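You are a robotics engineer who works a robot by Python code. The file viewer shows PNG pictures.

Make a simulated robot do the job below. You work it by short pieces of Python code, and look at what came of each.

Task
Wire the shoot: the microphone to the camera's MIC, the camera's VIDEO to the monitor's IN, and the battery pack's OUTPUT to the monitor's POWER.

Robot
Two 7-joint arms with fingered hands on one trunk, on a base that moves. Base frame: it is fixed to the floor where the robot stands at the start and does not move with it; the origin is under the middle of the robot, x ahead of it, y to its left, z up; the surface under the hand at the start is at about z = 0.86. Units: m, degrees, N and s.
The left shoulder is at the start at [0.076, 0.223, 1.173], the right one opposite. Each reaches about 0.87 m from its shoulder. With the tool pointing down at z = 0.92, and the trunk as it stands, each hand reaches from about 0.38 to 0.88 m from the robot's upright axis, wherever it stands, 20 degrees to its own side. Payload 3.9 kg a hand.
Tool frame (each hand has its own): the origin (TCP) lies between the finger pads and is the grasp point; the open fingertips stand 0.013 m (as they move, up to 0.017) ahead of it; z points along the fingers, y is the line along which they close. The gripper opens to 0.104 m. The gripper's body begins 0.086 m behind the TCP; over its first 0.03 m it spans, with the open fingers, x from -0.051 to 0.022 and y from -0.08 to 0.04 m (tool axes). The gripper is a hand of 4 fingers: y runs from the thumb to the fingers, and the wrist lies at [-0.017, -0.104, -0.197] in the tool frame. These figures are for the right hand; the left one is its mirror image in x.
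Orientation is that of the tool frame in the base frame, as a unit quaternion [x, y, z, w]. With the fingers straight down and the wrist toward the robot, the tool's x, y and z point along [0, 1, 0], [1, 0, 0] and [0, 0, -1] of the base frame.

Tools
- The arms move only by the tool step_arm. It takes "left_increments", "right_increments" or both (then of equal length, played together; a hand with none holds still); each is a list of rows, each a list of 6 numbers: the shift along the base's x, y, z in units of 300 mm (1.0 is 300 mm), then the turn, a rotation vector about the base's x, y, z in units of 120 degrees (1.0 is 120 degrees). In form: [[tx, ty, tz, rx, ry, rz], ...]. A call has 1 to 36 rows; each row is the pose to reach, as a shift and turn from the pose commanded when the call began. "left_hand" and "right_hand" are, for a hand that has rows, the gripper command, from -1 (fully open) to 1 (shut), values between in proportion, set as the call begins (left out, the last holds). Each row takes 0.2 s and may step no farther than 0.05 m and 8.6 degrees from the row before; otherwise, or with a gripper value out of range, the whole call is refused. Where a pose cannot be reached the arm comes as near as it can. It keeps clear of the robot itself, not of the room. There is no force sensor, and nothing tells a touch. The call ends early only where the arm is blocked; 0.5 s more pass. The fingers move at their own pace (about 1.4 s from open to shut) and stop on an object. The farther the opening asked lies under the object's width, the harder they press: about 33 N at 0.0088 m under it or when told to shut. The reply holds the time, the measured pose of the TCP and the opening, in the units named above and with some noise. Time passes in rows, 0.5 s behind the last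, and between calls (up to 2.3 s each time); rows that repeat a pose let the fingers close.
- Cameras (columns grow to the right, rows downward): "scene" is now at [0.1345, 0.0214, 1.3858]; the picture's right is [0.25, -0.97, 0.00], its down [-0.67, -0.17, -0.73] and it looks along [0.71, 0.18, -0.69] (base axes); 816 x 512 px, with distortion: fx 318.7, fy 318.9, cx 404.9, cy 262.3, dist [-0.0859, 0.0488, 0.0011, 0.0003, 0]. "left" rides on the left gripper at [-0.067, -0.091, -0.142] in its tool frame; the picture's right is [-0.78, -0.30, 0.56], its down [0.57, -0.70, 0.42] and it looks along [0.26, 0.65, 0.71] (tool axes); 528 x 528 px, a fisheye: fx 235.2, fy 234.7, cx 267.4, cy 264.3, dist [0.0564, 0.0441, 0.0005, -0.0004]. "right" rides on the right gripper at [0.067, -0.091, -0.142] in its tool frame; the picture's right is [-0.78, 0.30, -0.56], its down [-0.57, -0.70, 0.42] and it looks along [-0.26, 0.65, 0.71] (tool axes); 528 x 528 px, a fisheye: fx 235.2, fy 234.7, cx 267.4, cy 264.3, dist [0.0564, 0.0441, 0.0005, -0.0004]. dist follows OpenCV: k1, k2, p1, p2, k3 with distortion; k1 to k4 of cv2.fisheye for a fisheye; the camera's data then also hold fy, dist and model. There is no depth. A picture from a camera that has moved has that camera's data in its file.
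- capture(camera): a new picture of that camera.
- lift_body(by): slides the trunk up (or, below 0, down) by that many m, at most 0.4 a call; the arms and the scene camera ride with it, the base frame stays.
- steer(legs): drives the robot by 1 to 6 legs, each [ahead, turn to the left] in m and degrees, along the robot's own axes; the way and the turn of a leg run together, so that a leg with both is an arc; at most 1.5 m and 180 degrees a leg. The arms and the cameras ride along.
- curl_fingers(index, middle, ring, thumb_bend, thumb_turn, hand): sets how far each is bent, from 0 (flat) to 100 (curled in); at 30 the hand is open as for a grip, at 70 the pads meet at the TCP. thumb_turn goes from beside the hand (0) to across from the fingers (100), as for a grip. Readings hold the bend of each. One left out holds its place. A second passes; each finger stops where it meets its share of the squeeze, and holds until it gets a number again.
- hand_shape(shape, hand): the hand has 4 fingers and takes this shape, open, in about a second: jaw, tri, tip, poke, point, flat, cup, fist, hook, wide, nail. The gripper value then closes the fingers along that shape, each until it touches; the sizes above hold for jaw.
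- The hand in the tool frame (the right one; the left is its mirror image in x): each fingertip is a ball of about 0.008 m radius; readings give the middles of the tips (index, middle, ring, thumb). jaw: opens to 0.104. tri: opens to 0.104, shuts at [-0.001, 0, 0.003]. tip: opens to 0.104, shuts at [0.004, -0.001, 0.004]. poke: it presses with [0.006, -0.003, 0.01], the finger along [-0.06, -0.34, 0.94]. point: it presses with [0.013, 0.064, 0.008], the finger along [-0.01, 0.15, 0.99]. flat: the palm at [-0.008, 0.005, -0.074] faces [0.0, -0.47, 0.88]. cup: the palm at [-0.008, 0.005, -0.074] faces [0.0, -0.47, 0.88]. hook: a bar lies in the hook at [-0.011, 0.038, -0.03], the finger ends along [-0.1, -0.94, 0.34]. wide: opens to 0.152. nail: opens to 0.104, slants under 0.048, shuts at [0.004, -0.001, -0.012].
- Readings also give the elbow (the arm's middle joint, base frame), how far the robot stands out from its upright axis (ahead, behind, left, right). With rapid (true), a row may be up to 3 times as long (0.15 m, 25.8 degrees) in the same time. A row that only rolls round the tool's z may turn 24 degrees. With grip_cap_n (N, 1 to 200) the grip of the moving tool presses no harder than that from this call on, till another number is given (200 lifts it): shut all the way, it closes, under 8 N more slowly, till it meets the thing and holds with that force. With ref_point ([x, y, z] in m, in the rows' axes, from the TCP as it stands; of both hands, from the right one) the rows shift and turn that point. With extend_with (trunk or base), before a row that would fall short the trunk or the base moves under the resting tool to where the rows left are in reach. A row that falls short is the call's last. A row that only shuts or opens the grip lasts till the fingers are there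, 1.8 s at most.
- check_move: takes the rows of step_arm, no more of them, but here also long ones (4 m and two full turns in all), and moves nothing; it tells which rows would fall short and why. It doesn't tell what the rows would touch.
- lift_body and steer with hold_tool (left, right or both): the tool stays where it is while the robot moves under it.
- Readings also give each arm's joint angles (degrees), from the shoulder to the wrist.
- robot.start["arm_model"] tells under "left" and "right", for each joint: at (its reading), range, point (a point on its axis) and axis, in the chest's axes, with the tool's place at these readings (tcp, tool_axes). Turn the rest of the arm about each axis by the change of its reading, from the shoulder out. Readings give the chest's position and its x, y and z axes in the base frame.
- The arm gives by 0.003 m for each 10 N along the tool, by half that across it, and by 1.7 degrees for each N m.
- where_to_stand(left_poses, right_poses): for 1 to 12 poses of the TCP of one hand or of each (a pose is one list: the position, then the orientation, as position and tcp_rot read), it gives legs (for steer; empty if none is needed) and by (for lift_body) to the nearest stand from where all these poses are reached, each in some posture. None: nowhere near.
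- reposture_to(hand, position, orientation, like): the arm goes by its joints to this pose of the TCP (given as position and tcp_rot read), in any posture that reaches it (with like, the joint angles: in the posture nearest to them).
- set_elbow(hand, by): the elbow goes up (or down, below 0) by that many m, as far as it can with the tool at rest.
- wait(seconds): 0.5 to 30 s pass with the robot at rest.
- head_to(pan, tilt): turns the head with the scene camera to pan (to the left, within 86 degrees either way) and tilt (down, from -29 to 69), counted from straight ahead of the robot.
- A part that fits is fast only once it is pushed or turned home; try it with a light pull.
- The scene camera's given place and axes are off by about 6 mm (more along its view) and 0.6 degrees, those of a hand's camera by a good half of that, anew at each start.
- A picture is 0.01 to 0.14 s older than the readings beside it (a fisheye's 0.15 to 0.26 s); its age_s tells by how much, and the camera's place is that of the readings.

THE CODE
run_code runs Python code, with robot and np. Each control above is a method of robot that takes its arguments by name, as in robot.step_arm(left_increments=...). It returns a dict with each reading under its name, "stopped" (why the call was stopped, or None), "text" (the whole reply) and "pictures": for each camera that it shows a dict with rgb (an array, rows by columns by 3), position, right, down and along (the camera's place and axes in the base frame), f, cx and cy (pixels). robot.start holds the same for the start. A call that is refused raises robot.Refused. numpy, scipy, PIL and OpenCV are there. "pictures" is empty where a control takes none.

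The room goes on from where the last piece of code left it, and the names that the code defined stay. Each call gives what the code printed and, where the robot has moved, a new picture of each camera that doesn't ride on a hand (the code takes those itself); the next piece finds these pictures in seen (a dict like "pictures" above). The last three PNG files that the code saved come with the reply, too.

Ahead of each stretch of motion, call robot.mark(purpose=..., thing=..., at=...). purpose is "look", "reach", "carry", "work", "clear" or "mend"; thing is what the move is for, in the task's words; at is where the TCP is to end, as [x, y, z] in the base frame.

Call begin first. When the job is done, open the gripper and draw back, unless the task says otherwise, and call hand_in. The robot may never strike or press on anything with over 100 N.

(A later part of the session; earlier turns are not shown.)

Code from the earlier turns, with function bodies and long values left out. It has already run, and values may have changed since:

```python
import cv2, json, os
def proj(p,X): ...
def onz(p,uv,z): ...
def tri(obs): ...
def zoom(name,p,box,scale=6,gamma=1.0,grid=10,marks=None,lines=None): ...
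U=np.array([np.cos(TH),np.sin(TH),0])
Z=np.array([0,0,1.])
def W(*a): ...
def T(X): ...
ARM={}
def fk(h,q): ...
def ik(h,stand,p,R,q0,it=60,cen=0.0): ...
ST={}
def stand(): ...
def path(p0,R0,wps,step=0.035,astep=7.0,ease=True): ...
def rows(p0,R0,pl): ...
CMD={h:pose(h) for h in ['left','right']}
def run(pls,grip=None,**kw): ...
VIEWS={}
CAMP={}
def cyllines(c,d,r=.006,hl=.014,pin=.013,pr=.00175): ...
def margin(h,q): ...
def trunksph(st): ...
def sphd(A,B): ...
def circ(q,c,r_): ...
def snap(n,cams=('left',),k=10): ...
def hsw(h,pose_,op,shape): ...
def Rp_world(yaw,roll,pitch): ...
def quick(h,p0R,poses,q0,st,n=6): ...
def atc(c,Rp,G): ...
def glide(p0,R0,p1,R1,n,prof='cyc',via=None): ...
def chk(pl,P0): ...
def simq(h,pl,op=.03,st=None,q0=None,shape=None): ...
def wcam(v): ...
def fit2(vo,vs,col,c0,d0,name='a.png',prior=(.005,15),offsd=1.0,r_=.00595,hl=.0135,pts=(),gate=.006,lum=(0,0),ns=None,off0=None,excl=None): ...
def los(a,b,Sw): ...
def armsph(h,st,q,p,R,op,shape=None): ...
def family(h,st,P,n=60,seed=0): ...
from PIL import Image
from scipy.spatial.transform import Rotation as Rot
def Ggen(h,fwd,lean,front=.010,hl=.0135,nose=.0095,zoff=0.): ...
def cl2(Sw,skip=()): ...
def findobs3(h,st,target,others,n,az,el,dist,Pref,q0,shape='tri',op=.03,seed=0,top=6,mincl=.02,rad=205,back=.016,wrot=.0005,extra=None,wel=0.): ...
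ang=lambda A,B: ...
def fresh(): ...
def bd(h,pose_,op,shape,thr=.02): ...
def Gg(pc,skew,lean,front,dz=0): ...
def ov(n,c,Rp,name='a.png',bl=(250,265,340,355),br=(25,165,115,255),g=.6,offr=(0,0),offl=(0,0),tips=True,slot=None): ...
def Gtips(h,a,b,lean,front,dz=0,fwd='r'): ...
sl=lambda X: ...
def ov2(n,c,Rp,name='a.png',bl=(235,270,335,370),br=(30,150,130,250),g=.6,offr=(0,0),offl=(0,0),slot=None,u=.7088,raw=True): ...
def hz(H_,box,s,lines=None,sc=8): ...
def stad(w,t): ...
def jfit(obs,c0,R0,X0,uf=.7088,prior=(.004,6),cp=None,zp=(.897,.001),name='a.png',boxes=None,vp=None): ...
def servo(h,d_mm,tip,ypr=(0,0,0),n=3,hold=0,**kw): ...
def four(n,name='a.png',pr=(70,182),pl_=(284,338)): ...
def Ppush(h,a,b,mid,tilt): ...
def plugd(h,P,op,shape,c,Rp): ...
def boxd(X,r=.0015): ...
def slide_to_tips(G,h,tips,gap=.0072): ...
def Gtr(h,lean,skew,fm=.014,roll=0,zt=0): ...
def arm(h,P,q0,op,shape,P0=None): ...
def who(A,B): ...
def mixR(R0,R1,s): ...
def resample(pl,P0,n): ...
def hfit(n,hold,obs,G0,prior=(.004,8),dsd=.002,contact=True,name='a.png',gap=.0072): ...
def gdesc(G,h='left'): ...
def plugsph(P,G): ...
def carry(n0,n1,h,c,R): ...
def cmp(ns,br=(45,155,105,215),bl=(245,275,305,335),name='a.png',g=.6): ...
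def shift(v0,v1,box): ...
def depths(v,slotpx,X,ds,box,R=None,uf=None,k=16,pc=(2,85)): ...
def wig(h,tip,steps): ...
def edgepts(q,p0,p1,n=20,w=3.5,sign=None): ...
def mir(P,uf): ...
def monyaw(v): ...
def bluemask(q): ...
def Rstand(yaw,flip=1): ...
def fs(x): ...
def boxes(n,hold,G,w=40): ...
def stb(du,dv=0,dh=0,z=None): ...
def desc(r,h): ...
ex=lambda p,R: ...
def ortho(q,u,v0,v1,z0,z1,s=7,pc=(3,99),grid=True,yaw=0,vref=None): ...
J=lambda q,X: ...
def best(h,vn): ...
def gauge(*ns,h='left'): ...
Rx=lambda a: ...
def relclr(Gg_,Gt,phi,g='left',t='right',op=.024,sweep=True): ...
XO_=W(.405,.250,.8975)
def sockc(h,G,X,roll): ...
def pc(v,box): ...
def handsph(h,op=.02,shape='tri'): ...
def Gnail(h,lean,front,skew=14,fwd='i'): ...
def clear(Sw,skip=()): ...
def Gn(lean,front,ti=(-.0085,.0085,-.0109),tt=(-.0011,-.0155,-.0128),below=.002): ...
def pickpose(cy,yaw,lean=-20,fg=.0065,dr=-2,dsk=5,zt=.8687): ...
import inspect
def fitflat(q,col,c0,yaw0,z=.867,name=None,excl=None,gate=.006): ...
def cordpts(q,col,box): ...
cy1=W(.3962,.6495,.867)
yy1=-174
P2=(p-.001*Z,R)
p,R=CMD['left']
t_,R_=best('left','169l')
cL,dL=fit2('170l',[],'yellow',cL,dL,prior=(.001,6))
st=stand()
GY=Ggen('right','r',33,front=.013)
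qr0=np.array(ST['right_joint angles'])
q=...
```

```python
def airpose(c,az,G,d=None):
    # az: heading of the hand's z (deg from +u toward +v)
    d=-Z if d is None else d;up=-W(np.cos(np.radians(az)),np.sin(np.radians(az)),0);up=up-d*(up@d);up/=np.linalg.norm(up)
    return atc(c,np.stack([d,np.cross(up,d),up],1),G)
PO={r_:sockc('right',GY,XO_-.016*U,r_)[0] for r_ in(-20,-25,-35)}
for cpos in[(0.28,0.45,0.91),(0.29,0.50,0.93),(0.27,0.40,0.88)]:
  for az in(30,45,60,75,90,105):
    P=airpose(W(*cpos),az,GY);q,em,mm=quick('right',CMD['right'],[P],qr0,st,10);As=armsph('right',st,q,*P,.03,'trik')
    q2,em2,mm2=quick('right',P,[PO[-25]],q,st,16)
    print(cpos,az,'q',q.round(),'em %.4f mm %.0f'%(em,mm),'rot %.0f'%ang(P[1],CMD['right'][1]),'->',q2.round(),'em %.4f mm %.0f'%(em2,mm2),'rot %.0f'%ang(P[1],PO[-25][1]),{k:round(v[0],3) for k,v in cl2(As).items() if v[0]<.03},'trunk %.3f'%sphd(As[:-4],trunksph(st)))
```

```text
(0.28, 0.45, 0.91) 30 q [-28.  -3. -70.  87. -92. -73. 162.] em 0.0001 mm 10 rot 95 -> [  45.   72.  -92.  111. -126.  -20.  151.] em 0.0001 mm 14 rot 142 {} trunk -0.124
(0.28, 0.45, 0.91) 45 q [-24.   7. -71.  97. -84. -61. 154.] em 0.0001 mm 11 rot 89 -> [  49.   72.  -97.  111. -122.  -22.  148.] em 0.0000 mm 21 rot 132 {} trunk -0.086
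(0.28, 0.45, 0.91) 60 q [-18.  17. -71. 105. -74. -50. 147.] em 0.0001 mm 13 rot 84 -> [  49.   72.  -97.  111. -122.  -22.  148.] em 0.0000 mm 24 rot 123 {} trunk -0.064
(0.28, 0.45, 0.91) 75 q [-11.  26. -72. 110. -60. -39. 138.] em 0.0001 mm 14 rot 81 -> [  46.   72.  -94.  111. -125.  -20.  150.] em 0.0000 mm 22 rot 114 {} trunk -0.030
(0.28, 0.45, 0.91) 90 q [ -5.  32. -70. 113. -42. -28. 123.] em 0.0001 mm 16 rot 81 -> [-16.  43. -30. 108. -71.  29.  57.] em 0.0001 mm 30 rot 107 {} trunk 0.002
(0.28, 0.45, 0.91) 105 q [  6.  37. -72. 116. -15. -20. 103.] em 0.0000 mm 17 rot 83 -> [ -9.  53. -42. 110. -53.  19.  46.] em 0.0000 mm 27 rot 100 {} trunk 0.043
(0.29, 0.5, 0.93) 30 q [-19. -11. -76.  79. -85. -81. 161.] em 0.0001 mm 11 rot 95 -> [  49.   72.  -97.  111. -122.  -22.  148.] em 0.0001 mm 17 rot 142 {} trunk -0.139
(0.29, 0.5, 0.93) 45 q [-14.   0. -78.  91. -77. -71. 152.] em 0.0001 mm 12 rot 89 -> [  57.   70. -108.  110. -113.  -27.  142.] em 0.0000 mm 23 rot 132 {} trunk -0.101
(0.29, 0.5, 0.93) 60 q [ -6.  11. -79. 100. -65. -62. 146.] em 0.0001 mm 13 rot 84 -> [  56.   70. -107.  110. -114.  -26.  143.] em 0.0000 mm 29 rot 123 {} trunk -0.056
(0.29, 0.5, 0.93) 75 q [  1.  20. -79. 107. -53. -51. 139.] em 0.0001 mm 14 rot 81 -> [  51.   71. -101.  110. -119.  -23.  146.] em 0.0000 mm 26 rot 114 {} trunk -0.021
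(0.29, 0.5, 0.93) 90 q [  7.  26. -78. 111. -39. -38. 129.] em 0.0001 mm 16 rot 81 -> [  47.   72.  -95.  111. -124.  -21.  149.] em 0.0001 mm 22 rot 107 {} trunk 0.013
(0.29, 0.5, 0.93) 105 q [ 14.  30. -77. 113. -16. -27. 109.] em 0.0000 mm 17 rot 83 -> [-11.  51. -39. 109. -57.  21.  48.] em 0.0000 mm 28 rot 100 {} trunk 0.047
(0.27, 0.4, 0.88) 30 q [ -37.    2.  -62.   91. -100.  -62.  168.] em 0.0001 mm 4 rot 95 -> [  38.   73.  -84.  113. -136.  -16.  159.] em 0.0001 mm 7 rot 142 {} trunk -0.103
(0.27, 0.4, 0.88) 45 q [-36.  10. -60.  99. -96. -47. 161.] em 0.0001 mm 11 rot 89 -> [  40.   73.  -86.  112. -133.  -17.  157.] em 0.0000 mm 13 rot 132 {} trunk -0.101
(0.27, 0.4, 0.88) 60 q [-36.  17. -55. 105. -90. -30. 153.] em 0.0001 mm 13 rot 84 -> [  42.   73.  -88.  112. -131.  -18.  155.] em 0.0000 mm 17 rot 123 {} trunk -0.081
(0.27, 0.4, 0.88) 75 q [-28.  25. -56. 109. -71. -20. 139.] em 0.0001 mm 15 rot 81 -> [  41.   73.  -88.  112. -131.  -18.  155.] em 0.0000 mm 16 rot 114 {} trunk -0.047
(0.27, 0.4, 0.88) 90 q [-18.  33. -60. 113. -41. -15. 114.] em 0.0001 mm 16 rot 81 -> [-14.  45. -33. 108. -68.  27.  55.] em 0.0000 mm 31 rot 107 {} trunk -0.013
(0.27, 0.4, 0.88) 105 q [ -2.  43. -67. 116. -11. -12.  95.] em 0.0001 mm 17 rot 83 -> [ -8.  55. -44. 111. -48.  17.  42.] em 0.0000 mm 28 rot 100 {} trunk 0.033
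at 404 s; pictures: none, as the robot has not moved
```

```python
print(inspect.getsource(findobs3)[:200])
ql0=np.array(ST['left_joint angles']);PL0=CMD['left']
dL=np.array([-.88,-.21,-.42]);dL/=np.linalg.norm(dL);cL=np.array([-.0012,-.0035,-.0085])
def toppose(pos,az,pitch,roll):
    # hand z heading az, pitched down by pitch, index up at roll 0
    z=W(np.cos(np.radians(az))*np.cos(np.radians(pitch)),np.sin(np.radians(az))*np.cos(np.radians(pitch)),-np.sin(np.radians(pitch)))
    x=-Z-z*(-Z@z);x/=np.linalg.norm(x);R=np.stack([x,np.cross(z,x),z],1)@Rot.from_euler('z',roll,degrees=True).as_matrix();return W(*pos),R
res=[]
for az in(-120,-105,-90,-75,-60,-45):
  for pitch in(-10,10,30,50):
    for roll in(-50,-25,0,25,50):
        PA=toppose((.46,.74,1.50),az,pitch,roll);PB=toppose((.30,.46,1.53),az,pitch,roll);up=(PA[1]@dL)[2]
        if up<.5: continue
        q,em,mm=quick('left',PL0,[PA],ql0,st,12);As=armsph('left',st,q,*PA,.008,'nail');ca=min(v[0] for v in cl2(As).values())
        q2,em2,mm2=quick('left',PA,[PB],q,st,6);Bs=armsph('left',st,q2,*PB,.008,'nail');cb=min(v[0] for v in cl2(Bs).values());tb=sphd(Bs[:-4],trunksph(st))
        if max(em,em2)<1e-3: res.append((ang(PA[1],PL0[1]),az,pitch,roll,up,mm,mm2,ca,cb,tb,q.round(),q2.round()))
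res.sort(key=lambda r:r[0])
for r_ in res[:40]: print('rot %.0f az %d pitch %d roll %d up %.2f mm %.0f %.0f cl %.3f %.3f trunk %.3f'%r_[:10],r_[10],r_[11])
```

```text
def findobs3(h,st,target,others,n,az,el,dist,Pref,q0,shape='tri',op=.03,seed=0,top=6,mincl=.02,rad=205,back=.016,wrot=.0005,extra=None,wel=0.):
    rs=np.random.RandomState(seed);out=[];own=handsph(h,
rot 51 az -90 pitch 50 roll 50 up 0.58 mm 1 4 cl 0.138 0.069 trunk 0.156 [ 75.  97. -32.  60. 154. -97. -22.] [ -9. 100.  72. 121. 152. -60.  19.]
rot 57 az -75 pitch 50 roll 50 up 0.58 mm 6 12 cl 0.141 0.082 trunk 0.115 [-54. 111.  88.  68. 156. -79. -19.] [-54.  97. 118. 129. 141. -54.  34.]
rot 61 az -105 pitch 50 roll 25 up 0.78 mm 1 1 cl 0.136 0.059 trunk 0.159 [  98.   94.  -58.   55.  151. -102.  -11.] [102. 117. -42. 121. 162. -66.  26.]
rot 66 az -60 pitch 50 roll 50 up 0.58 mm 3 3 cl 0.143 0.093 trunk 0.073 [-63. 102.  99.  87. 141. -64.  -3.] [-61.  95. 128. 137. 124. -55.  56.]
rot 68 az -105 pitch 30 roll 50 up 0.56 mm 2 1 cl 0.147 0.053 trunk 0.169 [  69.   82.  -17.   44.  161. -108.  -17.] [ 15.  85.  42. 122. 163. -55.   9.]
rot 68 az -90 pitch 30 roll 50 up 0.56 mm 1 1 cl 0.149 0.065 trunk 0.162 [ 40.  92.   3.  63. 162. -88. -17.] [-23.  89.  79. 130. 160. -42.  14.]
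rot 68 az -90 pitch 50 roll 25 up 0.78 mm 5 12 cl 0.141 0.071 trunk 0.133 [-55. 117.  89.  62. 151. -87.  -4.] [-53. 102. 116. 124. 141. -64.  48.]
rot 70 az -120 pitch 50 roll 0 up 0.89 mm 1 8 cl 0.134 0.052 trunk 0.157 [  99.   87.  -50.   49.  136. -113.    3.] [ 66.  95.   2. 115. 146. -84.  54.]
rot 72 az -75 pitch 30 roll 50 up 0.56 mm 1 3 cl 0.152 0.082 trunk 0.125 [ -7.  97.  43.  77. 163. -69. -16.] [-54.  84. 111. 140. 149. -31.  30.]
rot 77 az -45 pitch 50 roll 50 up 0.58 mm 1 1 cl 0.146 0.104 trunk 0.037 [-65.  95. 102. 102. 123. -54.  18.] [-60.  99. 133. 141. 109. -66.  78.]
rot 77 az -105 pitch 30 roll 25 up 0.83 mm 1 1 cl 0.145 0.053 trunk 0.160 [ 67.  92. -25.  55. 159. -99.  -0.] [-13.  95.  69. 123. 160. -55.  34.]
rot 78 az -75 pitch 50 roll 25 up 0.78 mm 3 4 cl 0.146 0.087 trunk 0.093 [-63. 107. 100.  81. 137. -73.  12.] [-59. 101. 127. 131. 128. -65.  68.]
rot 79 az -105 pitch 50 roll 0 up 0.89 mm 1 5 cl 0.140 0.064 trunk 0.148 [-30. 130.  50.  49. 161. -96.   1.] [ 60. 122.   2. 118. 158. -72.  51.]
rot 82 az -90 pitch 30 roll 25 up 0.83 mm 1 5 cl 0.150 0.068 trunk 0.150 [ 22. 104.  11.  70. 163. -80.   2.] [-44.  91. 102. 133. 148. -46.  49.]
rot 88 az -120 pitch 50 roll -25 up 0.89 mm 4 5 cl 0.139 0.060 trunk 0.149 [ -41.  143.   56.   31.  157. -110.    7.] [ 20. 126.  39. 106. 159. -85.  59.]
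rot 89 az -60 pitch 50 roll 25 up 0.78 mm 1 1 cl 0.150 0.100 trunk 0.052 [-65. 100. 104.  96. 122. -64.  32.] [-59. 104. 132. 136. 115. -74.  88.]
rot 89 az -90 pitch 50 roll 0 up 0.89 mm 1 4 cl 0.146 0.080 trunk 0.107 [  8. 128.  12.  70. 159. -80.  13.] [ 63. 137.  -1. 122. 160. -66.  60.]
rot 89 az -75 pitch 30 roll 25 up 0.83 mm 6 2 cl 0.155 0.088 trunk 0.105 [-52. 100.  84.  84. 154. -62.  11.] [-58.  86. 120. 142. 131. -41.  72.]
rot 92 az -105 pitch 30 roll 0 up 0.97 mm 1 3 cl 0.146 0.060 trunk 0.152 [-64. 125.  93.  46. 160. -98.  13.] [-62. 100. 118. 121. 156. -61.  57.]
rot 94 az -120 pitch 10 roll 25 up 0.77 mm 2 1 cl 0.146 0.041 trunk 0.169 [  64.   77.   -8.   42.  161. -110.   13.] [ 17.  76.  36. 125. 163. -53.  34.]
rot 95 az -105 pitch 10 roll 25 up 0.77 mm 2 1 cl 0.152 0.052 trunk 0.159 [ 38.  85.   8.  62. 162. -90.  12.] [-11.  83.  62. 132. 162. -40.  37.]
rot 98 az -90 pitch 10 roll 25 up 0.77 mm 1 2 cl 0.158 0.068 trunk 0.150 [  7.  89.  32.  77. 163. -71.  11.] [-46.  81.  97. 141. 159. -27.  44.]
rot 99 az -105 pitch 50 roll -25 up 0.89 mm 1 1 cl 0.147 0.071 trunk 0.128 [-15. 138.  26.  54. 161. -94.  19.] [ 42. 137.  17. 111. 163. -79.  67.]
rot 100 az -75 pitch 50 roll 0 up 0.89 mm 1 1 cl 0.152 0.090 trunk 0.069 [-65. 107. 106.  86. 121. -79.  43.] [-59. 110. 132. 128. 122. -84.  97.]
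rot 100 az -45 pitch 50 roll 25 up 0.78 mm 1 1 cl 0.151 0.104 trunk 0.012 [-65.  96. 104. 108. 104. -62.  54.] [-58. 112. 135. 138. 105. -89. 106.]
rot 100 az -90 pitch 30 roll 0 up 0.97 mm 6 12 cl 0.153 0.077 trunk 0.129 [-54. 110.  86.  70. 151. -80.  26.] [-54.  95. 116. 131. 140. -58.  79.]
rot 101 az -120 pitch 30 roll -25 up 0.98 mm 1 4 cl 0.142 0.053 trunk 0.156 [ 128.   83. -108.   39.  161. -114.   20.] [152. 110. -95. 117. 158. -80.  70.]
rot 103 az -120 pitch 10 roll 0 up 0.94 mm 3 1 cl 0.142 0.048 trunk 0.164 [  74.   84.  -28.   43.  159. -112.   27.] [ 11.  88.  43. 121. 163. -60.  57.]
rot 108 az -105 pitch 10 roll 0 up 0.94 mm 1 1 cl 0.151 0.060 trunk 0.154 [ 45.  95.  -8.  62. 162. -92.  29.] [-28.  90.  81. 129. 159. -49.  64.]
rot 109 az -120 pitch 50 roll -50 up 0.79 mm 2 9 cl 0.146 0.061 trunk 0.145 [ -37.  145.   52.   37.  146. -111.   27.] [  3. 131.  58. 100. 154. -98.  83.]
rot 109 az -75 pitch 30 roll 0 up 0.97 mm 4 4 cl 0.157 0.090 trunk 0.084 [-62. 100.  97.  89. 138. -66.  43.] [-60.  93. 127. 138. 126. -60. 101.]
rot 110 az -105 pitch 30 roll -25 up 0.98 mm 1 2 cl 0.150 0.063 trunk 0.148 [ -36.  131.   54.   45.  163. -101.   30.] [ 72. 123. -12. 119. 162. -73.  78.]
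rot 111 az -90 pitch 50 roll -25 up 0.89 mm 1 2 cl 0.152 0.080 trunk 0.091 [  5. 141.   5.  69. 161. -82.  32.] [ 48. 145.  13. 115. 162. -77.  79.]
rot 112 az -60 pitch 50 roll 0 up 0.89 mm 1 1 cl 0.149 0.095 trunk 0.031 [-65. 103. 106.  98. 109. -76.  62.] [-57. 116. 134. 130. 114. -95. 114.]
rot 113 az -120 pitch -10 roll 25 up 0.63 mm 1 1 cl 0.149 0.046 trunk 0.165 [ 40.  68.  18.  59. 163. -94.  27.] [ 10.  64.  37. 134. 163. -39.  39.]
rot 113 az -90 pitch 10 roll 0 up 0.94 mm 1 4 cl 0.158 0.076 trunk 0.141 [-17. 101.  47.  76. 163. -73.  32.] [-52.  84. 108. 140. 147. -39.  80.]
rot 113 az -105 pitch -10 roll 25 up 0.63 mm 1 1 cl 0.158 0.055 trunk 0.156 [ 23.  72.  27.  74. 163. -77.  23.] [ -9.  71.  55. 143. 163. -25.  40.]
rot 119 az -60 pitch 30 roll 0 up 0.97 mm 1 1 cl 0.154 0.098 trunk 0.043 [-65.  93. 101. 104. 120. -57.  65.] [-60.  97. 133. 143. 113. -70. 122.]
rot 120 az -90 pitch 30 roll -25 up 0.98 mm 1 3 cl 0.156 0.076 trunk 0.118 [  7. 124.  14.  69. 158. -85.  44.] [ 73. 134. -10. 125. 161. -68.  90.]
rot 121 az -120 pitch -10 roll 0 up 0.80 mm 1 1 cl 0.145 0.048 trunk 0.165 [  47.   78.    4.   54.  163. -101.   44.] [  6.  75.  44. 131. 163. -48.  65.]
at 404 s; pictures: none, as the robot has not moved
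```

```python
def ikc(h,stand_,p,R,q0,it=40,g=3.0):
    """IK with the spare freedom used to keep from the joint limits"""
    q,e,pts=ik(h,stand_,p,R,q0,30);m=ARM[h];mid=m['rng'].mean(1);hw=(m['rng'][:,1]-m['rng'][:,0])/2
    for k in range(it):
        t,Rr,pts_,axs=fk(h,q);J=np.vstack([np.cross(axs,t-pts_).T,0.3*axs.T]);n=np.linalg.svd(J)[2][-1]
        mg=np.minimum(q-m['rng'][:,0],m['rng'][:,1]-q);gr=-np.sign(q-mid)*np.exp(-mg/15.);s=n@gr
        if abs(s)<.01: break
        q2,e2,pts2=ik(h,stand_,p,R,q+n*np.clip(s*20,-g,g),10)
        if e2>max(e,2e-4): break
        q,e,pts=q2,e2,pts2
    return q,e,pts
def quickc(h,P0,poses,q0,st,n=10,it=3):
    q=np.array(q0,float);p0,R0=P0;em=0;mm=99
    for p,R1 in poses:
        rv=Rot.from_matrix(R1@R0.T).as_rotvec()
        for s in np.linspace(0,1,n+1)[1:]:
            q,e,pts=ikc(h,st,p0+s*(p-p0),Rot.from_rotvec(rv*s).as_matrix()@R0,q,it);em=max(em,e);mm=min(mm,margin(h,q))
        p0,R0=p,R1
    return q,em,mm
import time;t0=time.time()
res=[]
for az in(-120,-90,-60,-30,0):
  for pitch in(-50,-30,-10,10,30,50):
    for roll in(-60,-30,0,30,60):
        PA=toppose((.46,.74,1.50),az,pitch,roll);up=(PA[1]@dL)[2]
        if up<.25: continue
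        q,em,mm=quickc('left',PL0,[PA],ql0,st,10)
        if em>1e-3: continue
        q,e,pts=ikc('left',st,*PA,q)
        res.append((margin('left',q),mm,ang(PA[1],PL0[1]),az,pitch,roll,up,q.round(),T(pts[3]).round(2)))
res.sort(key=lambda r:-r[0]);print(time.time()-t0)
for r_ in res[:40]: print('m %.0f pathm %.0f rot %.0f az %d pitch %d roll %d up %.2f'%r_[:7],r_[7],r_[8])
```

```text
4.5316174030303955
m 44 pathm 15 rot 71 az -60 pitch 30 roll 60 up 0.43 [ 17.  70.  47.  98. 120. -70.   3.] [0.11 0.82 1.24]
m 42 pathm 14 rot 84 az -60 pitch 50 roll 30 up 0.75 [ -6.  95.  55.  97. 115. -73.  31.] [0.05 0.83 1.36]
m 41 pathm 15 rot 143 az -90 pitch -30 roll 0 up 0.55 [ 19.  45.  48. 103. 122. -66.  75.] [0.15 0.76 1.14]
m 40 pathm 15 rot 113 az -90 pitch -10 roll 30 up 0.58 [ 27.  46.  48.  95. 124. -73.  37.] [0.18 0.75 1.16]
m 39 pathm 15 rot 94 az -60 pitch 30 roll 30 up 0.78 [ -4.  80.  56. 105. 113. -62.  38.] [0.05 0.83 1.28]
m 38 pathm 15 rot 152 az -60 pitch 10 roll -30 up 0.93 [-12.  87.  61. 106. 111. -74. 104.] [0.04 0.83 1.32]
m 38 pathm 16 rot 86 az -60 pitch 10 roll 60 up 0.33 [ 16.  53.  50. 106. 118. -59.   5.] [0.13 0.78 1.17]
m 38 pathm 16 rot 131 az -90 pitch -30 roll 30 up 0.36 [ 24.  33.  50. 106. 121. -58.  46.] [0.18 0.71 1.11]
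m 38 pathm 15 rot 119 az -60 pitch 30 roll 0 up 0.97 [-11.  89.  60. 106. 106. -71.  72.] [0.04 0.83 1.32]
m 38 pathm 15 rot 128 az -90 pitch -10 roll 0 up 0.80 [ 21.  61.  45.  93. 125. -77.  64.] [0.14 0.8  1.2 ]
m 35 pathm 15 rot 58 az -60 pitch 50 roll 60 up 0.49 [ 20.  87.  37.  89. 123. -80.  -1.] [0.1  0.83 1.33]
m 34 pathm 15 rot 157 az -90 pitch -30 roll -30 up 0.54 [ 21.  58.  45.  93. 129. -81.  97.] [0.14 0.79 1.19]
m 33 pathm 8 rot 112 az -60 pitch 50 roll 0 up 0.89 [-11. 101.  59.  99. 105. -82.  64.] [0.05 0.82 1.39]
m 32 pathm 15 rot 96 az -90 pitch 10 roll 30 up 0.72 [ 30.  62.  41.  84. 127. -83.  27.] [0.17 0.8  1.23]
m 31 pathm 10 rot 79 az -30 pitch 50 roll 60 up 0.49 [-11.  87.  61. 113.  95. -65.  32.] [0.04 0.83 1.32]
m 31 pathm 15 rot 105 az -60 pitch 10 roll 30 up 0.72 [ -4.  67.  54. 113. 112. -48.  42.] [0.05 0.82 1.21]
m 31 pathm 15 rot 159 az -60 pitch -10 roll -30 up 0.78 [-11.  74.  59. 113. 112. -61. 109.] [0.03 0.83 1.25]
m 30 pathm 7 rot 131 az -120 pitch -30 roll 30 up 0.36 [ 40.  33.  52.  84. 131. -85.  54.] [0.25 0.69 1.15]
m 30 pathm 15 rot 113 az -90 pitch 10 roll 0 up 0.94 [ 23.  76.  37.  84. 128. -85.  52.] [0.13 0.82 1.28]
m 30 pathm 15 rot 128 az -60 pitch 10 roll 0 up 0.94 [-11.  76.  59. 114. 105. -58.  78.] [0.03 0.83 1.26]
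m 29 pathm 12 rot 146 az -60 pitch 30 roll -30 up 0.96 [-13. 100.  61.  99. 109. -86.  97.] [0.05 0.82 1.38]
m 27 pathm 6 rot 108 az -30 pitch 50 roll 30 up 0.75 [-14.  93.  63. 117.  82. -76.  69.] [0.04 0.83 1.35]
m 26 pathm 13 rot 145 az -90 pitch -10 roll -30 up 0.78 [ 22.  75.  37.  84. 132. -89.  86.] [0.13 0.82 1.27]
m 26 pathm 15 rot 100 az -90 pitch 30 roll 0 up 0.97 [ 30.  91.  24.  79. 129. -89.  41.] [0.11 0.82 1.35]
m 26 pathm 14 rot 176 az -60 pitch 10 roll -60 up 0.69 [-12. 100.  58.  91. 125. -89. 122.] [0.05 0.82 1.38]
m 25 pathm 15 rot 83 az -90 pitch 10 roll 60 up 0.33 [ 41.  53.  44.  76. 132. -90.  -1.] [0.22 0.77 1.22]
m 24 pathm 15 rot 79 az -90 pitch 30 roll 30 up 0.78 [ 36.  78.  28.  75. 131. -91.  15.] [0.15 0.82 1.3 ]
m 24 pathm 4 rot 137 az -30 pitch 50 roll 0 up 0.89 [-16. 103.  63. 112.  84. -91.  99.] [0.05 0.82 1.4 ]
m 24 pathm 16 rot 119 az -60 pitch -10 roll 30 up 0.58 [ -5.  56.  50. 120. 113. -30.  45.] [0.04 0.8  1.16]
m 24 pathm 14 rot 89 az -90 pitch 50 roll 0 up 0.89 [-15. 116.  50.  72. 140. -85.  23.] [0.07 0.79 1.45]
m 23 pathm 15 rot 166 az -60 pitch -30 roll -30 up 0.54 [-12.  64.  55. 121. 113. -43. 112.] [0.02 0.81 1.2 ]
m 23 pathm 5 rot 168 az -30 pitch 30 roll -30 up 0.96 [-19. 100.  67. 114.  89. -92. 133.] [0.05 0.82 1.38]
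m 23 pathm 15 rot 138 az -60 pitch -10 roll 0 up 0.80 [-14.  66.  56. 121. 105. -39.  85.] [0.01 0.82 1.22]
m 22 pathm 1 rot 124 az -90 pitch 30 roll -30 up 0.96 [ 71. 106. -30.  78. 135. -93.  61.] [0.09 0.81 1.42]
m 21 pathm 10 rot 134 az -90 pitch 10 roll -30 up 0.93 [ 29.  91.  23.  77. 133. -94.  73.] [0.11 0.82 1.35]
m 20 pathm 5 rot 139 az -120 pitch -30 roll 0 up 0.55 [ 39.  48.  43.  76. 136. -95.  75.] [0.22 0.75 1.19]
m 20 pathm 6 rot 140 az -60 pitch 50 roll -30 up 0.88 [ -8. 113.  52.  93. 107. -95.  90.] [0.07 0.8  1.44]
m 20 pathm 16 rot 86 az -30 pitch 30 roll 60 up 0.43 [-13.  72.  59. 124.  85. -46.  37.] [0.02 0.83 1.24]
m 20 pathm 6 rot 140 az -30 pitch 30 roll 0 up 0.97 [-17.  89.  64. 124.  74. -77. 109.] [0.03 0.83 1.33]
m 20 pathm 13 rot 65 az -90 pitch 50 roll 30 up 0.75 [ 51.  92.   4.  71. 132. -95.   4.] [0.14 0.81 1.37]
at 404 s; pictures: none, as the robot has not moved
```

```python
PA=toppose((.46,.74,1.50),-65,35,40);qA,em,mm=quickc('left',PL0,[PA],ql0,st,10);qA=ikc('left',st,*PA,qA)[0];print(qA.round(),mm,(PA[1]@dL)[2])
for az,pi_,ro in[(-80,30,35),(-95,30,35),(-95,20,30),(-110,30,30)]:
    PB=toppose((.30,.47,1.53),az,pi_,ro);qB,em,mm=quickc('left',PA,[PB],qA,st,10);Bs=armsph('left',st,qB,*PB,.008,'nail');print(az,pi_,ro,qB.round(),mm.round(),min(v[0] for v in cl2(Bs).values()).round(3),sphd(Bs[:-4],trunksph(st)).round(3))
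PB=toppose((.30,.47,1.53),-95,25,35);qB=quickc('left',PA,[PB],qA,st,10)[0]
POr=sockc('right',GY,XO_,-25)[0];qO=family('right',st,POr,30);qO=max(qO,key=lambda q:margin('right',q));print(qO.round())
oth=armsph('right',st,qO,*POr,.008,'trik')
out=findobs3('left',st,XO_,oth,500,(35,70),(5,55),(.13,.24),PB,qB,shape='nail',op=.008,top=10,mincl=.025,back=.004,extra=lambda p,R:T(p)[0]<.36)
```

```text
[ 10.  80.  47.  97. 119. -71.  20.] 14.890603524286718 0.6842817344091067
-80 30 35 [  0.  81.  68. 141. 123. -54.  64.] 3.0 0.076 0.139
-95 30 35 [ 19.  75.  49. 133. 132. -60.  50.] 11.0 0.059 0.163
-95 20 30 [ 11.  72.  54. 138. 131. -53.  58.] 6.0 0.058 0.161
-110 30 30 [ 37.  65.  34. 126. 134. -73.  49.] 18.0 0.046 0.171
[-20.  22. -14. 105. -92.  49.  62.]
0 {'los': 494, 'extra': 28, 'own': 23, 'table': 10, 'bat': 1, 'others': 7, 'ik': 3}
at 404 s; pictures: none, as the robot has not moved
```

```python
for roll in(-15,-25,-35,-45):
    P=sockc('right',GY,XO_-.0115*U,roll)[0];Hs=hsw('right',P,.008,'trik');print('roll',roll)
    for el in(-5,5,15,25,35,45,55):
        row=[]
        for az in(20,30,40,50,60,70,80):
            a_,e_=np.radians([az,el]);C=XO_+.18*W(-np.cos(a_)*np.cos(e_),np.sin(a_)*np.cos(e_),np.sin(e_));row.append(round(los(C,XO_-.002*U,Hs)*1e3))
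        print(el,row)
```

```text
roll -15
-5 [-5, 1, 4, 7, 10, 12, 15]
5 [-3, -2, 1, 5, 8, 11, 14]
15 [-8, -5, -1, 3, 7, 10, 13]
25 [-8, -4, 0, 3, 7, 10, 13]
35 [-6, -8, -2, 5, 8, 11, 13]
45 [-7, -8, -1, 6, 9, 11, 13]
55 [-3, -2, 1, 6, 11, 13, 14]
roll -25
-5 [-3, 2, 6, 9, 11, 14, 16]
5 [-5, 0, 3, 6, 9, 12, 15]
15 [-6, -3, 1, 5, 8, 11, 14]
25 [-6, -4, 0, 4, 8, 11, 13]
35 [-7, -3, 2, 5, 8, 11, 13]
45 [-11, -3, 3, 7, 9, 11, 13]
55 [-1, 2, 6, 9, 11, 12, 14]
roll -35
-5 [-1, 3, 8, 10, 13, 15, 16]
5 [-6, 1, 5, 8, 11, 14, 16]
15 [-3, -1, 3, 6, 10, 12, 15]
25 [-7, -2, 2, 5, 9, 12, 14]
35 [-3, -1, 2, 5, 9, 11, 14]
45 [-5, 1, 4, 7, 9, 11, 13]
55 [0, 4, 7, 9, 10, 12, 14]
roll -45
-5 [1, 5, 10, 12, 14, 16, 17]
5 [-5, 2, 7, 10, 12, 15, 16]
15 [-2, 1, 5, 8, 11, 14, 16]
25 [-5, -1, 3, 7, 10, 13, 15]
35 [-3, 0, 3, 7, 10, 12, 14]
45 [0, 2, 5, 7, 10, 12, 14]
55 [3, 6, 7, 9, 11, 12, 14]
at 404 s; pictures: none, as the robot has not moved
```

```python
POr=sockc('right',GY,XO_-.0115*U,-28)[0];qO=ikc('right',st,*POr,[-16,43,-30,108,-71,29,57])[0];print(qO.round())
oth=armsph('right',st,qO,*POr,.008,'trik')
PB=toppose((.30,.48,1.53),-105,30,32);qB=quickc('left',PA,[PB],qA,st,10)[0];print(qB.round())
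out=findobs3('left',st,XO_,oth,700,(48,70),(5,60),(.13,.25),PB,qB,shape='nail',op=.008,top=14,mincl=.025,back=.004,extra=lambda p,R:T(p)[0]<.40)
```

```text
[-16.  41. -30. 106. -66.  31.  52.]
[ 32.  67.  39. 127. 133. -71.  49.]
17 {'own': 2821, 'others': 867, 'table': 1298, 'extra': 2524, 'cam': 161, 'bat': 290, 'ik': 371, 'lens': 16, 'cambody': 31, 'bathandle': 1, 'arm': 3}
tcp [0.237 0.321 0.9  ] z [-0.82 -0.57 -0.07] x [-0.27  0.49 -0.83] q [ 46.  56. -88. 106. 146. -38.   5.] D 0.229 az 66 el 31 [230.  98.] rot 69
tcp [0.234 0.332 0.947] z [-0.95 -0.28 -0.13] x [-0.15  0.78 -0.61] q [ 49.  55. -79. 115. 119. -58.  42.] D 0.223 az 67 el 54 [183.  81.] rot 84
tcp [0.244 0.324 0.884] z [-0.78 -0.17 -0.6 ] x [ 0.55  0.27 -0.79] q [ 48.  52. -84. 110. 121. -43. -17.] D 0.244 az 56 el 34 [105. 195.] rot 52
tcp [0.251 0.31  0.92 ] z [-0.84 -0.44 -0.31] x [ 0.07  0.48 -0.87] q [ 56.  57. -92. 112. 141. -33.  -2.] D 0.243 az 61 el 41 [166. 159.] rot 56
tcp [0.244 0.366 0.874] z [-0.74  0.07 -0.67] x [ 0.62  0.45 -0.64] q [ 42.  54. -78. 118.  93. -56.   7.] D 0.249 az 52 el 37 [106. 152.] rot 64
tcp [0.292 0.378 0.934] z [-0.78  0.19 -0.59] x [ 0.48  0.79 -0.38] q [ 46.  51. -69. 119.  86. -79.  39.] D 0.244 az 55 el 60 [196. 133.] rot 80
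tcp [0.394 0.326 1.063] z [0.54 0.03 0.84] x [-0.71 -0.53  0.47] q [-31.  -3. -20. 109. 140. -46.  68.] D 0.206 az 66 el 11 [166.  94.] rot 159
tcp [0.279 0.258 0.881] z [ 0.48 -0.65 -0.59] x [-0.29 -0.75  0.6 ] q [ 114.    8. -136.  126.  146.   28. -144.] D 0.204 az 58 el 22 [379. 435.] rot 162
tcp [0.28  0.284 0.948] z [-0.14 -0.77 -0.63] x [ 0.76 -0.49  0.43] q [  19.   43.  -46.  109.  127.  -68. -115.] D 0.241 az 65 el 12 [247. 462.] rot 89
tcp [0.299 0.268 0.875] z [ 0.45 -0.64 -0.63] x [ 0.21 -0.6   0.77] q [  76.   46. -115.  122.  134.    1. -146.] D 0.222 az 62 el 7 [282. 437.] rot 132
tcp [0.28  0.3   0.868] z [ 0.3  -0.48 -0.82] x [ 0.24 -0.79  0.56] q [  11.   40.  -54.  125.   67.  -70. -111.] D 0.237 az 64 el 15 [249. 465.] rot 131
tcp [0.332 0.317 1.073] z [-0.03 -0.3   0.95] x [-0.74 -0.63 -0.22] q [-21.  10. -20. 102. 146. -64.  33.] D 0.244 az 70 el 18 [103. 144.] rot 118
tcp [0.309 0.333 0.899] z [ 0.51 -0.03 -0.86] x [-0.39 -0.9  -0.21] q [  50.   30.  -87.  123.   56. -101.  -98.] D 0.222 az 56 el 54 [310. 457.] rot 178
tcp [0.333 0.334 0.889] z [ 0.54 -0.22 -0.81] x [-0.4  -0.92 -0.02] q [  35.   36.  -77.  125.   42.  -95. -112.] D 0.225 az 69 el 46 [288. 435.] rot 178
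at 404 s; pictures: none, as the robot has not moved
```

```python
PA=toppose((.47,.74,1.46),-65,35,40);p0,R0=CMD['left']
pl=path(p0,R0,[(W(.425,.675,1.05),mixR(R0,PA[1],.3)),(W(.47,.735,1.28),mixR(R0,PA[1],.75)),PA],step=.035)
# slower towards the end, where the far plug starts to slide
k=[i for i,(p,R) in enumerate(pl) if p[2]<1.36][-1]
pl=pl[:k+1]+resample(pl[k+1:],pl[k],len(pl[k+1:])+4)
print(len(pl),chk(pl,CMD['left']));simq('left',pl,op=.008,shape='nail')
r=robot.check_move(left_increments=rows(*CMD['left'],pl));print(r['text'])
```

```text
23 (np.float64(0.034), np.float64(5.1))
left 23 rows err 0.0001 margin 5 q [-50.  94.  79.  93. 152. -53.  -3.] elbow [0.   0.83 1.37] {}
every row is in reach
left fingertips at the last pose, as now bent (base frame): [[0.637, 0.605, 1.476], [0.631, 0.653, 1.484], [0.639, 0.669, 1.474], [0.622, 0.614, 1.461]]
at 404 s; pictures: scene
```

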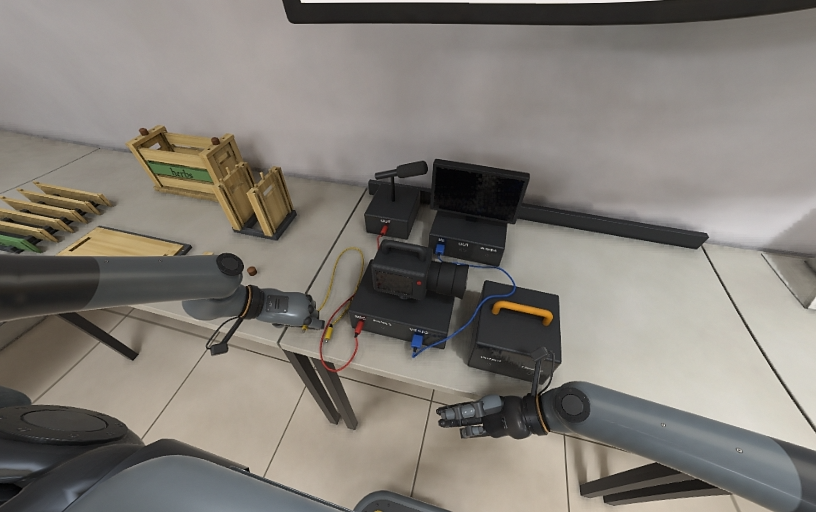

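```python
run({'left':pl},{'left':1},grip_cap_n=13)
print(ST['left_fingertips'],ST['left_opening'],ST['left_bend'])
snap('171',('scene','left','right'),6)
zoom('a.png',VIEWS['171s'],(240,200,440,390),5,.8,grid=10);zoom('b.png',VIEWS['171l'],(0,0,528,528),2,.7)
```

```text
left t 409.2 uvz [0.4688 0.7386 1.4596] err mm [-1.2 -1.4 -0.4] rot err [-0.03  0.03 -0.08] open 0.0041 q [-25.6, 89.0, 61.5, 96.7, 140.1, -55.9, 5.0] elbow [0.02 0.83 1.34] chest z 1.3122
["left joints allow a turn about the tool's z of: [90.0, -130.0]"]
[[-0.0088, 0.0078, -0.0114], [0.0108, -0.0036, -0.0563], [0.0296, -0.0034, -0.0646], [-0.0019, -0.0139, -0.0134]] 0.0041 [75.0, 100.0, 100.0, 50.0, 100.0]
at 411 s; pictures: scene, a.png, b.png
```

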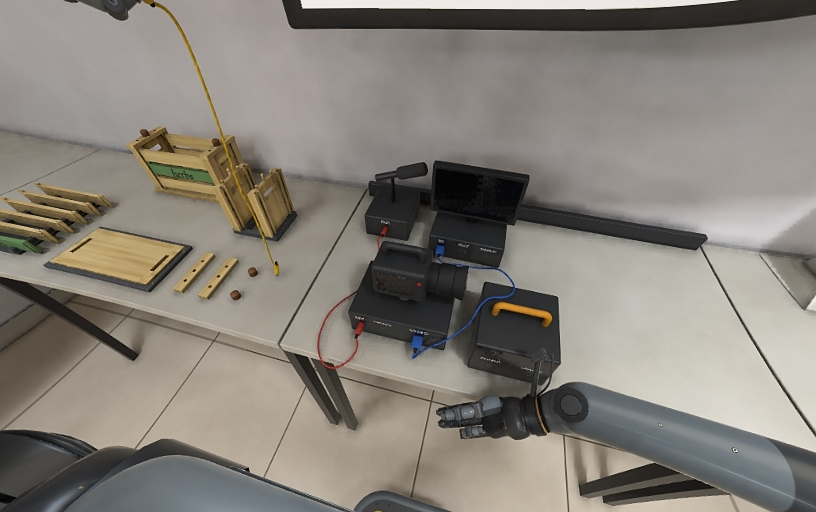

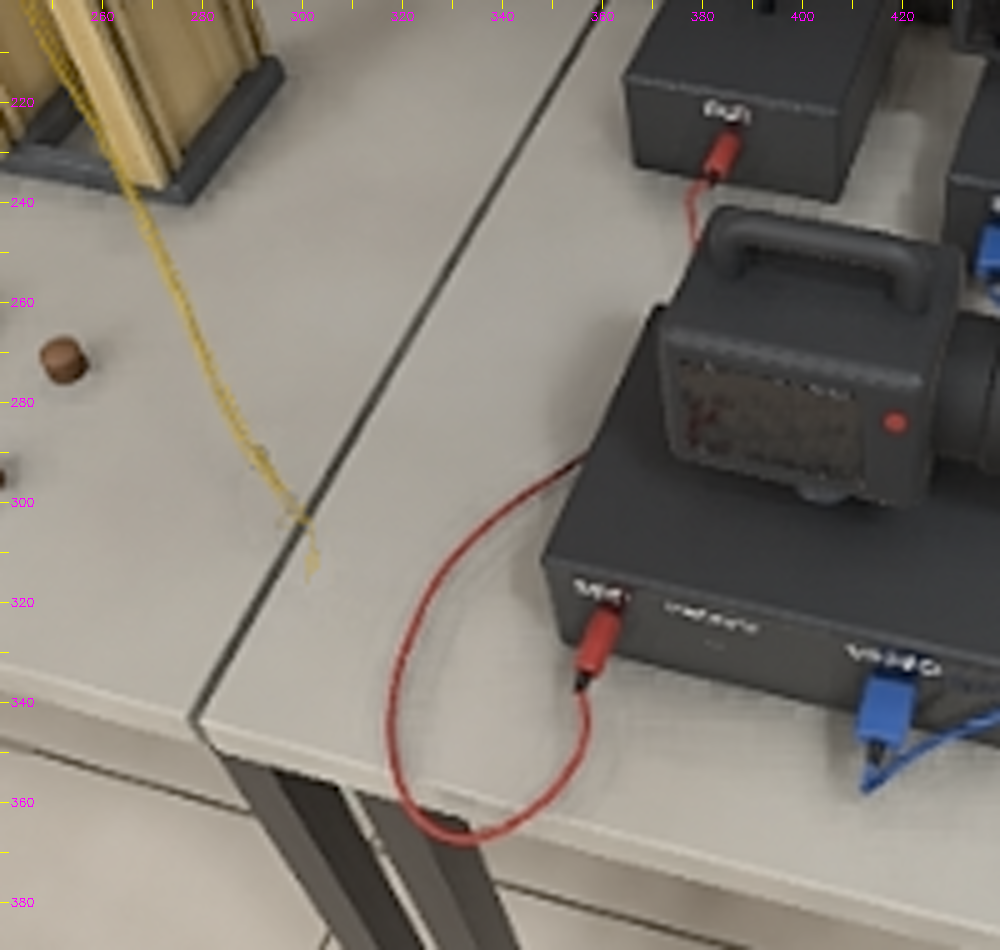

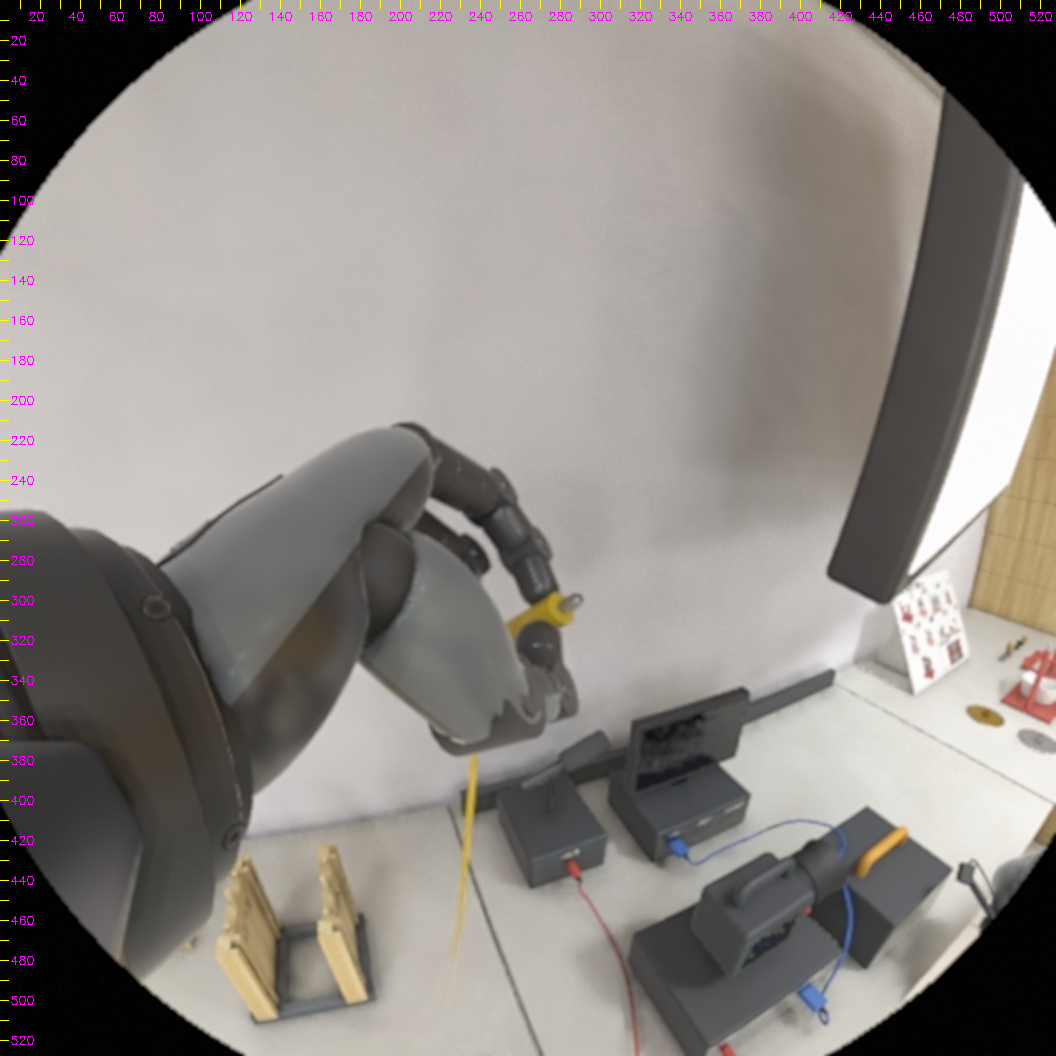

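```python
fr=[]
for i in range(8):
    r=robot.capture(camera='scene');fr.append(r['pictures']['scene']['rgb'][220:350,220:350]);print(r.get('time_s'),end=' ')
Image.fromarray(cv2.resize(np.vstack([np.hstack(fr[:4]),np.hstack(fr[4:])]),None,fx=3,fy=3,interpolation=cv2.INTER_CUBIC)).save('a.png')
```

```text
None None None None None None None None
at 413 s; pictures: a.png
```

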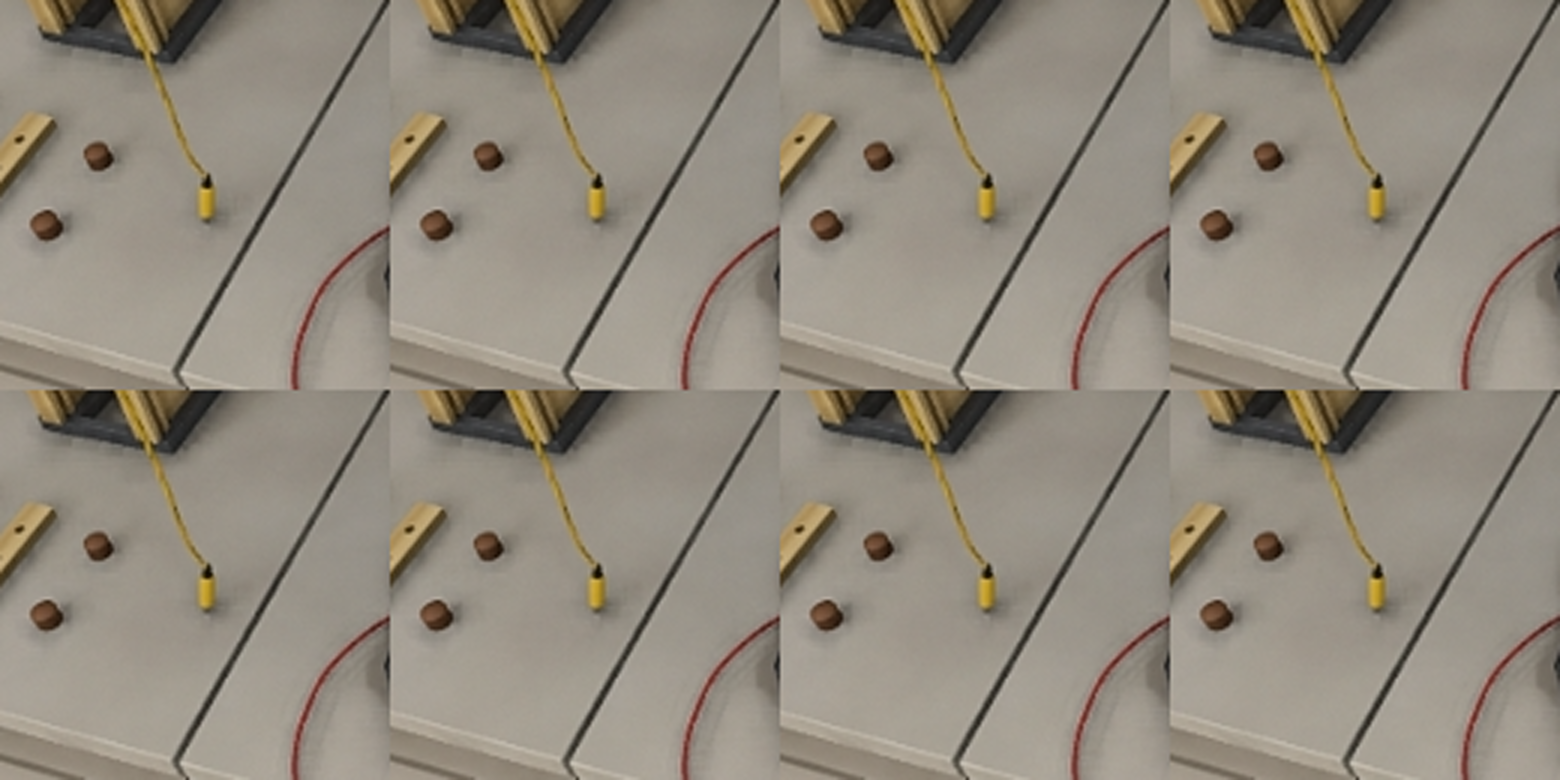

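```python
snap('172',('scene','left','right'),6)
qs=wcam('172s');ql=wcam('172l');qr=wcam('172r')
X0=onz(qs,(288.5,287.5),.885)[0];print(T(X0),proj(ql,X0),proj(qr,X0))
ims=[]
for q in(qs,ql,qr):
    u,v=proj(q,X0)[0].astype(int);u=int(np.clip(u,40,q['rgb'].shape[1]-41));v=int(np.clip(v,40,q['rgb'].shape[0]-41));ims.append(zoom(None,q,(u-40,v-40,u+40,v+40),7,.7,grid=10,marks=proj(q,X0)))
Image.fromarray(np.hstack(ims)).save('a.png')
```

```text
[0.48513709 0.74836847 0.885     ] [[260.43538807 546.16145383]] [[ 66.75765731 221.3026465 ]]
at 413 s; pictures: a.png
```

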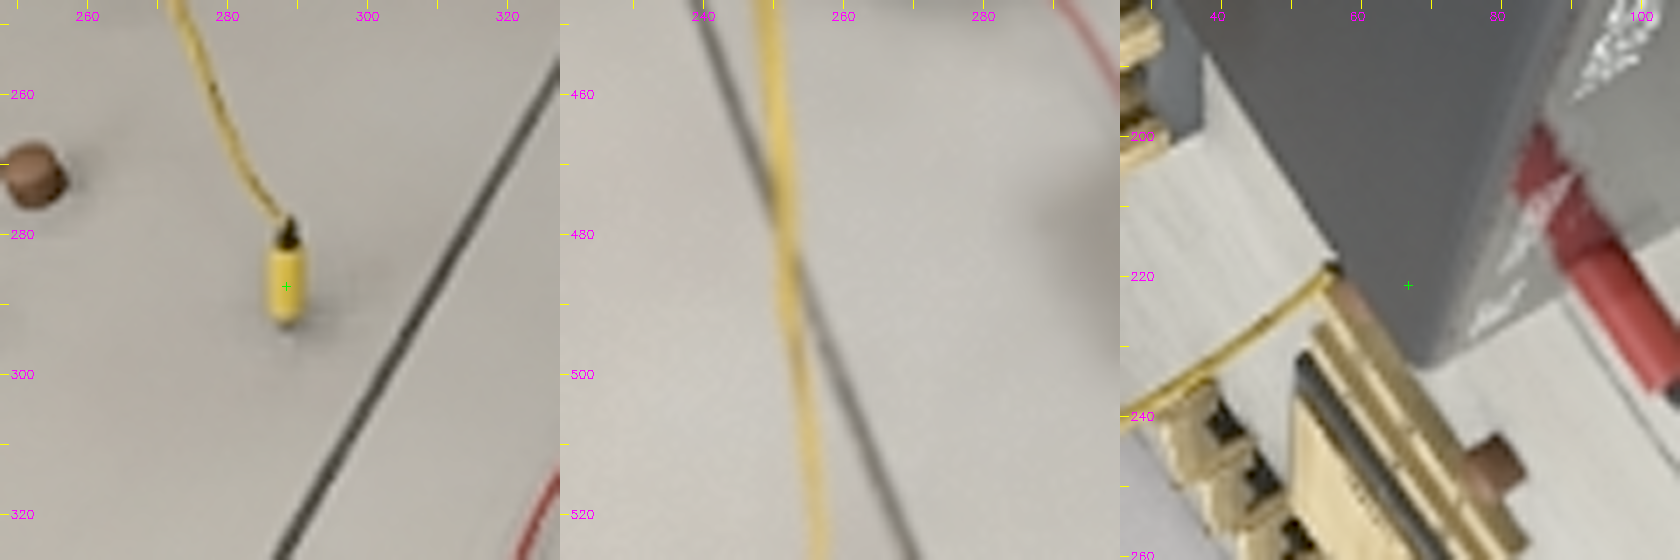

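```python
Xr,e_=tri([(qs,(289,278)),(qr,(56.5,218.5))]);print('relief end',T(Xr),e_)
def shaped(pl,P0,Tp=1.45,dt=.2):
    """ZVD input shaping of a path given by rows"""
    P=[P0]+list(pl);n=len(pl);Ps=np.array([x[0] for x in P]);rv=np.array([Rot.from_matrix(x[1]@P0[1].T).as_rotvec() for x in P]);tt_=np.arange(n+1)*dt
    out=[]
    for k in range(1,n+int(np.ceil(Tp/dt))+1):
        t=k*dt;f=lambda A:sum(w*np.array([np.interp(t-s,tt_,A[:,j]) for j in range(3)]) for w,s in[(.25,0),(.5,Tp/2),(.25,Tp)])
        out.append((f(Ps),Rot.from_rotvec(f(rv)).as_matrix()@P0[1]))
    return out
st=stand();p0,R0=CMD['left']
PB=toppose((.295,.49,1.535),-100,30,33)
base_=path(p0,R0,[(W(.465,.735,1.525),R0),(W(.36,.66,1.545),mixR(R0,PB[1],.5)),PB],step=.04)
plL=shaped(base_,CMD['left']);print(len(base_),len(plL),chk(plL,CMD['left']));simq('left',plL,op=.008,shape='nail')
print(min(clear(hsw('left',P,.008,'nail'))['cabinet'][0] for P in plL))
y2e=W(.30,.465,.96);AZ=110
Pg=airpose(y2e,AZ,GY);hd=W(np.cos(np.radians(AZ)),np.sin(np.radians(AZ)),0);Ppre=(Pg[0]-.085*hd,Pg[1])
plR=glide(*CMD['right'],*Ppre,len(plL)-2,'trap');plR+=[plR[-1]]*2;print(chk(plR,CMD['right']),T(Ppre[0]));simq('right',plR,op=.04,shape='trik')
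r=robot.check_move(left_increments=rows(*CMD['left'],plL),right_increments=rows(*CMD['right'],plR));print(r['text'])
```

```text
relief end [0.5025508  0.75265666 0.89894832] [[-0.2, 0.4], [-0.5, -0.3]]
12 20 (np.float64(0.032), np.float64(3.6))
left 20 rows err 0.0001 margin 15 q [  4.  83.  58. 126. 149. -60.  37.] elbow [0.07 0.83 1.3 ] {}
0.05323211683928667
(np.float64(0.007), np.float64(5.4)) [0.32987373 0.38292261 0.9712688 ]
right 20 rows err 0.0000 margin 16 q [ 19.  54. -71. 125.  11. -15.  93.] elbow [ 0.13 -0.12  1.14] {'bat': (0.023, 14, 19), 'table': (0.02, 0, 4)}
every row is in reach
left fingertips at the last pose, as now bent (base frame): [[0.409, 0.405, 1.55], [0.431, 0.451, 1.554], [0.445, 0.46, 1.543], [0.4, 0.421, 1.536]]
right fingertips at the last pose, as now bent (base frame): [[0.434, 0.3, 0.977], [0.435, 0.289, 0.96], [0.413, 0.228, 0.976], [0.392, 0.29, 0.97]]
at 413 s; pictures: scene
```

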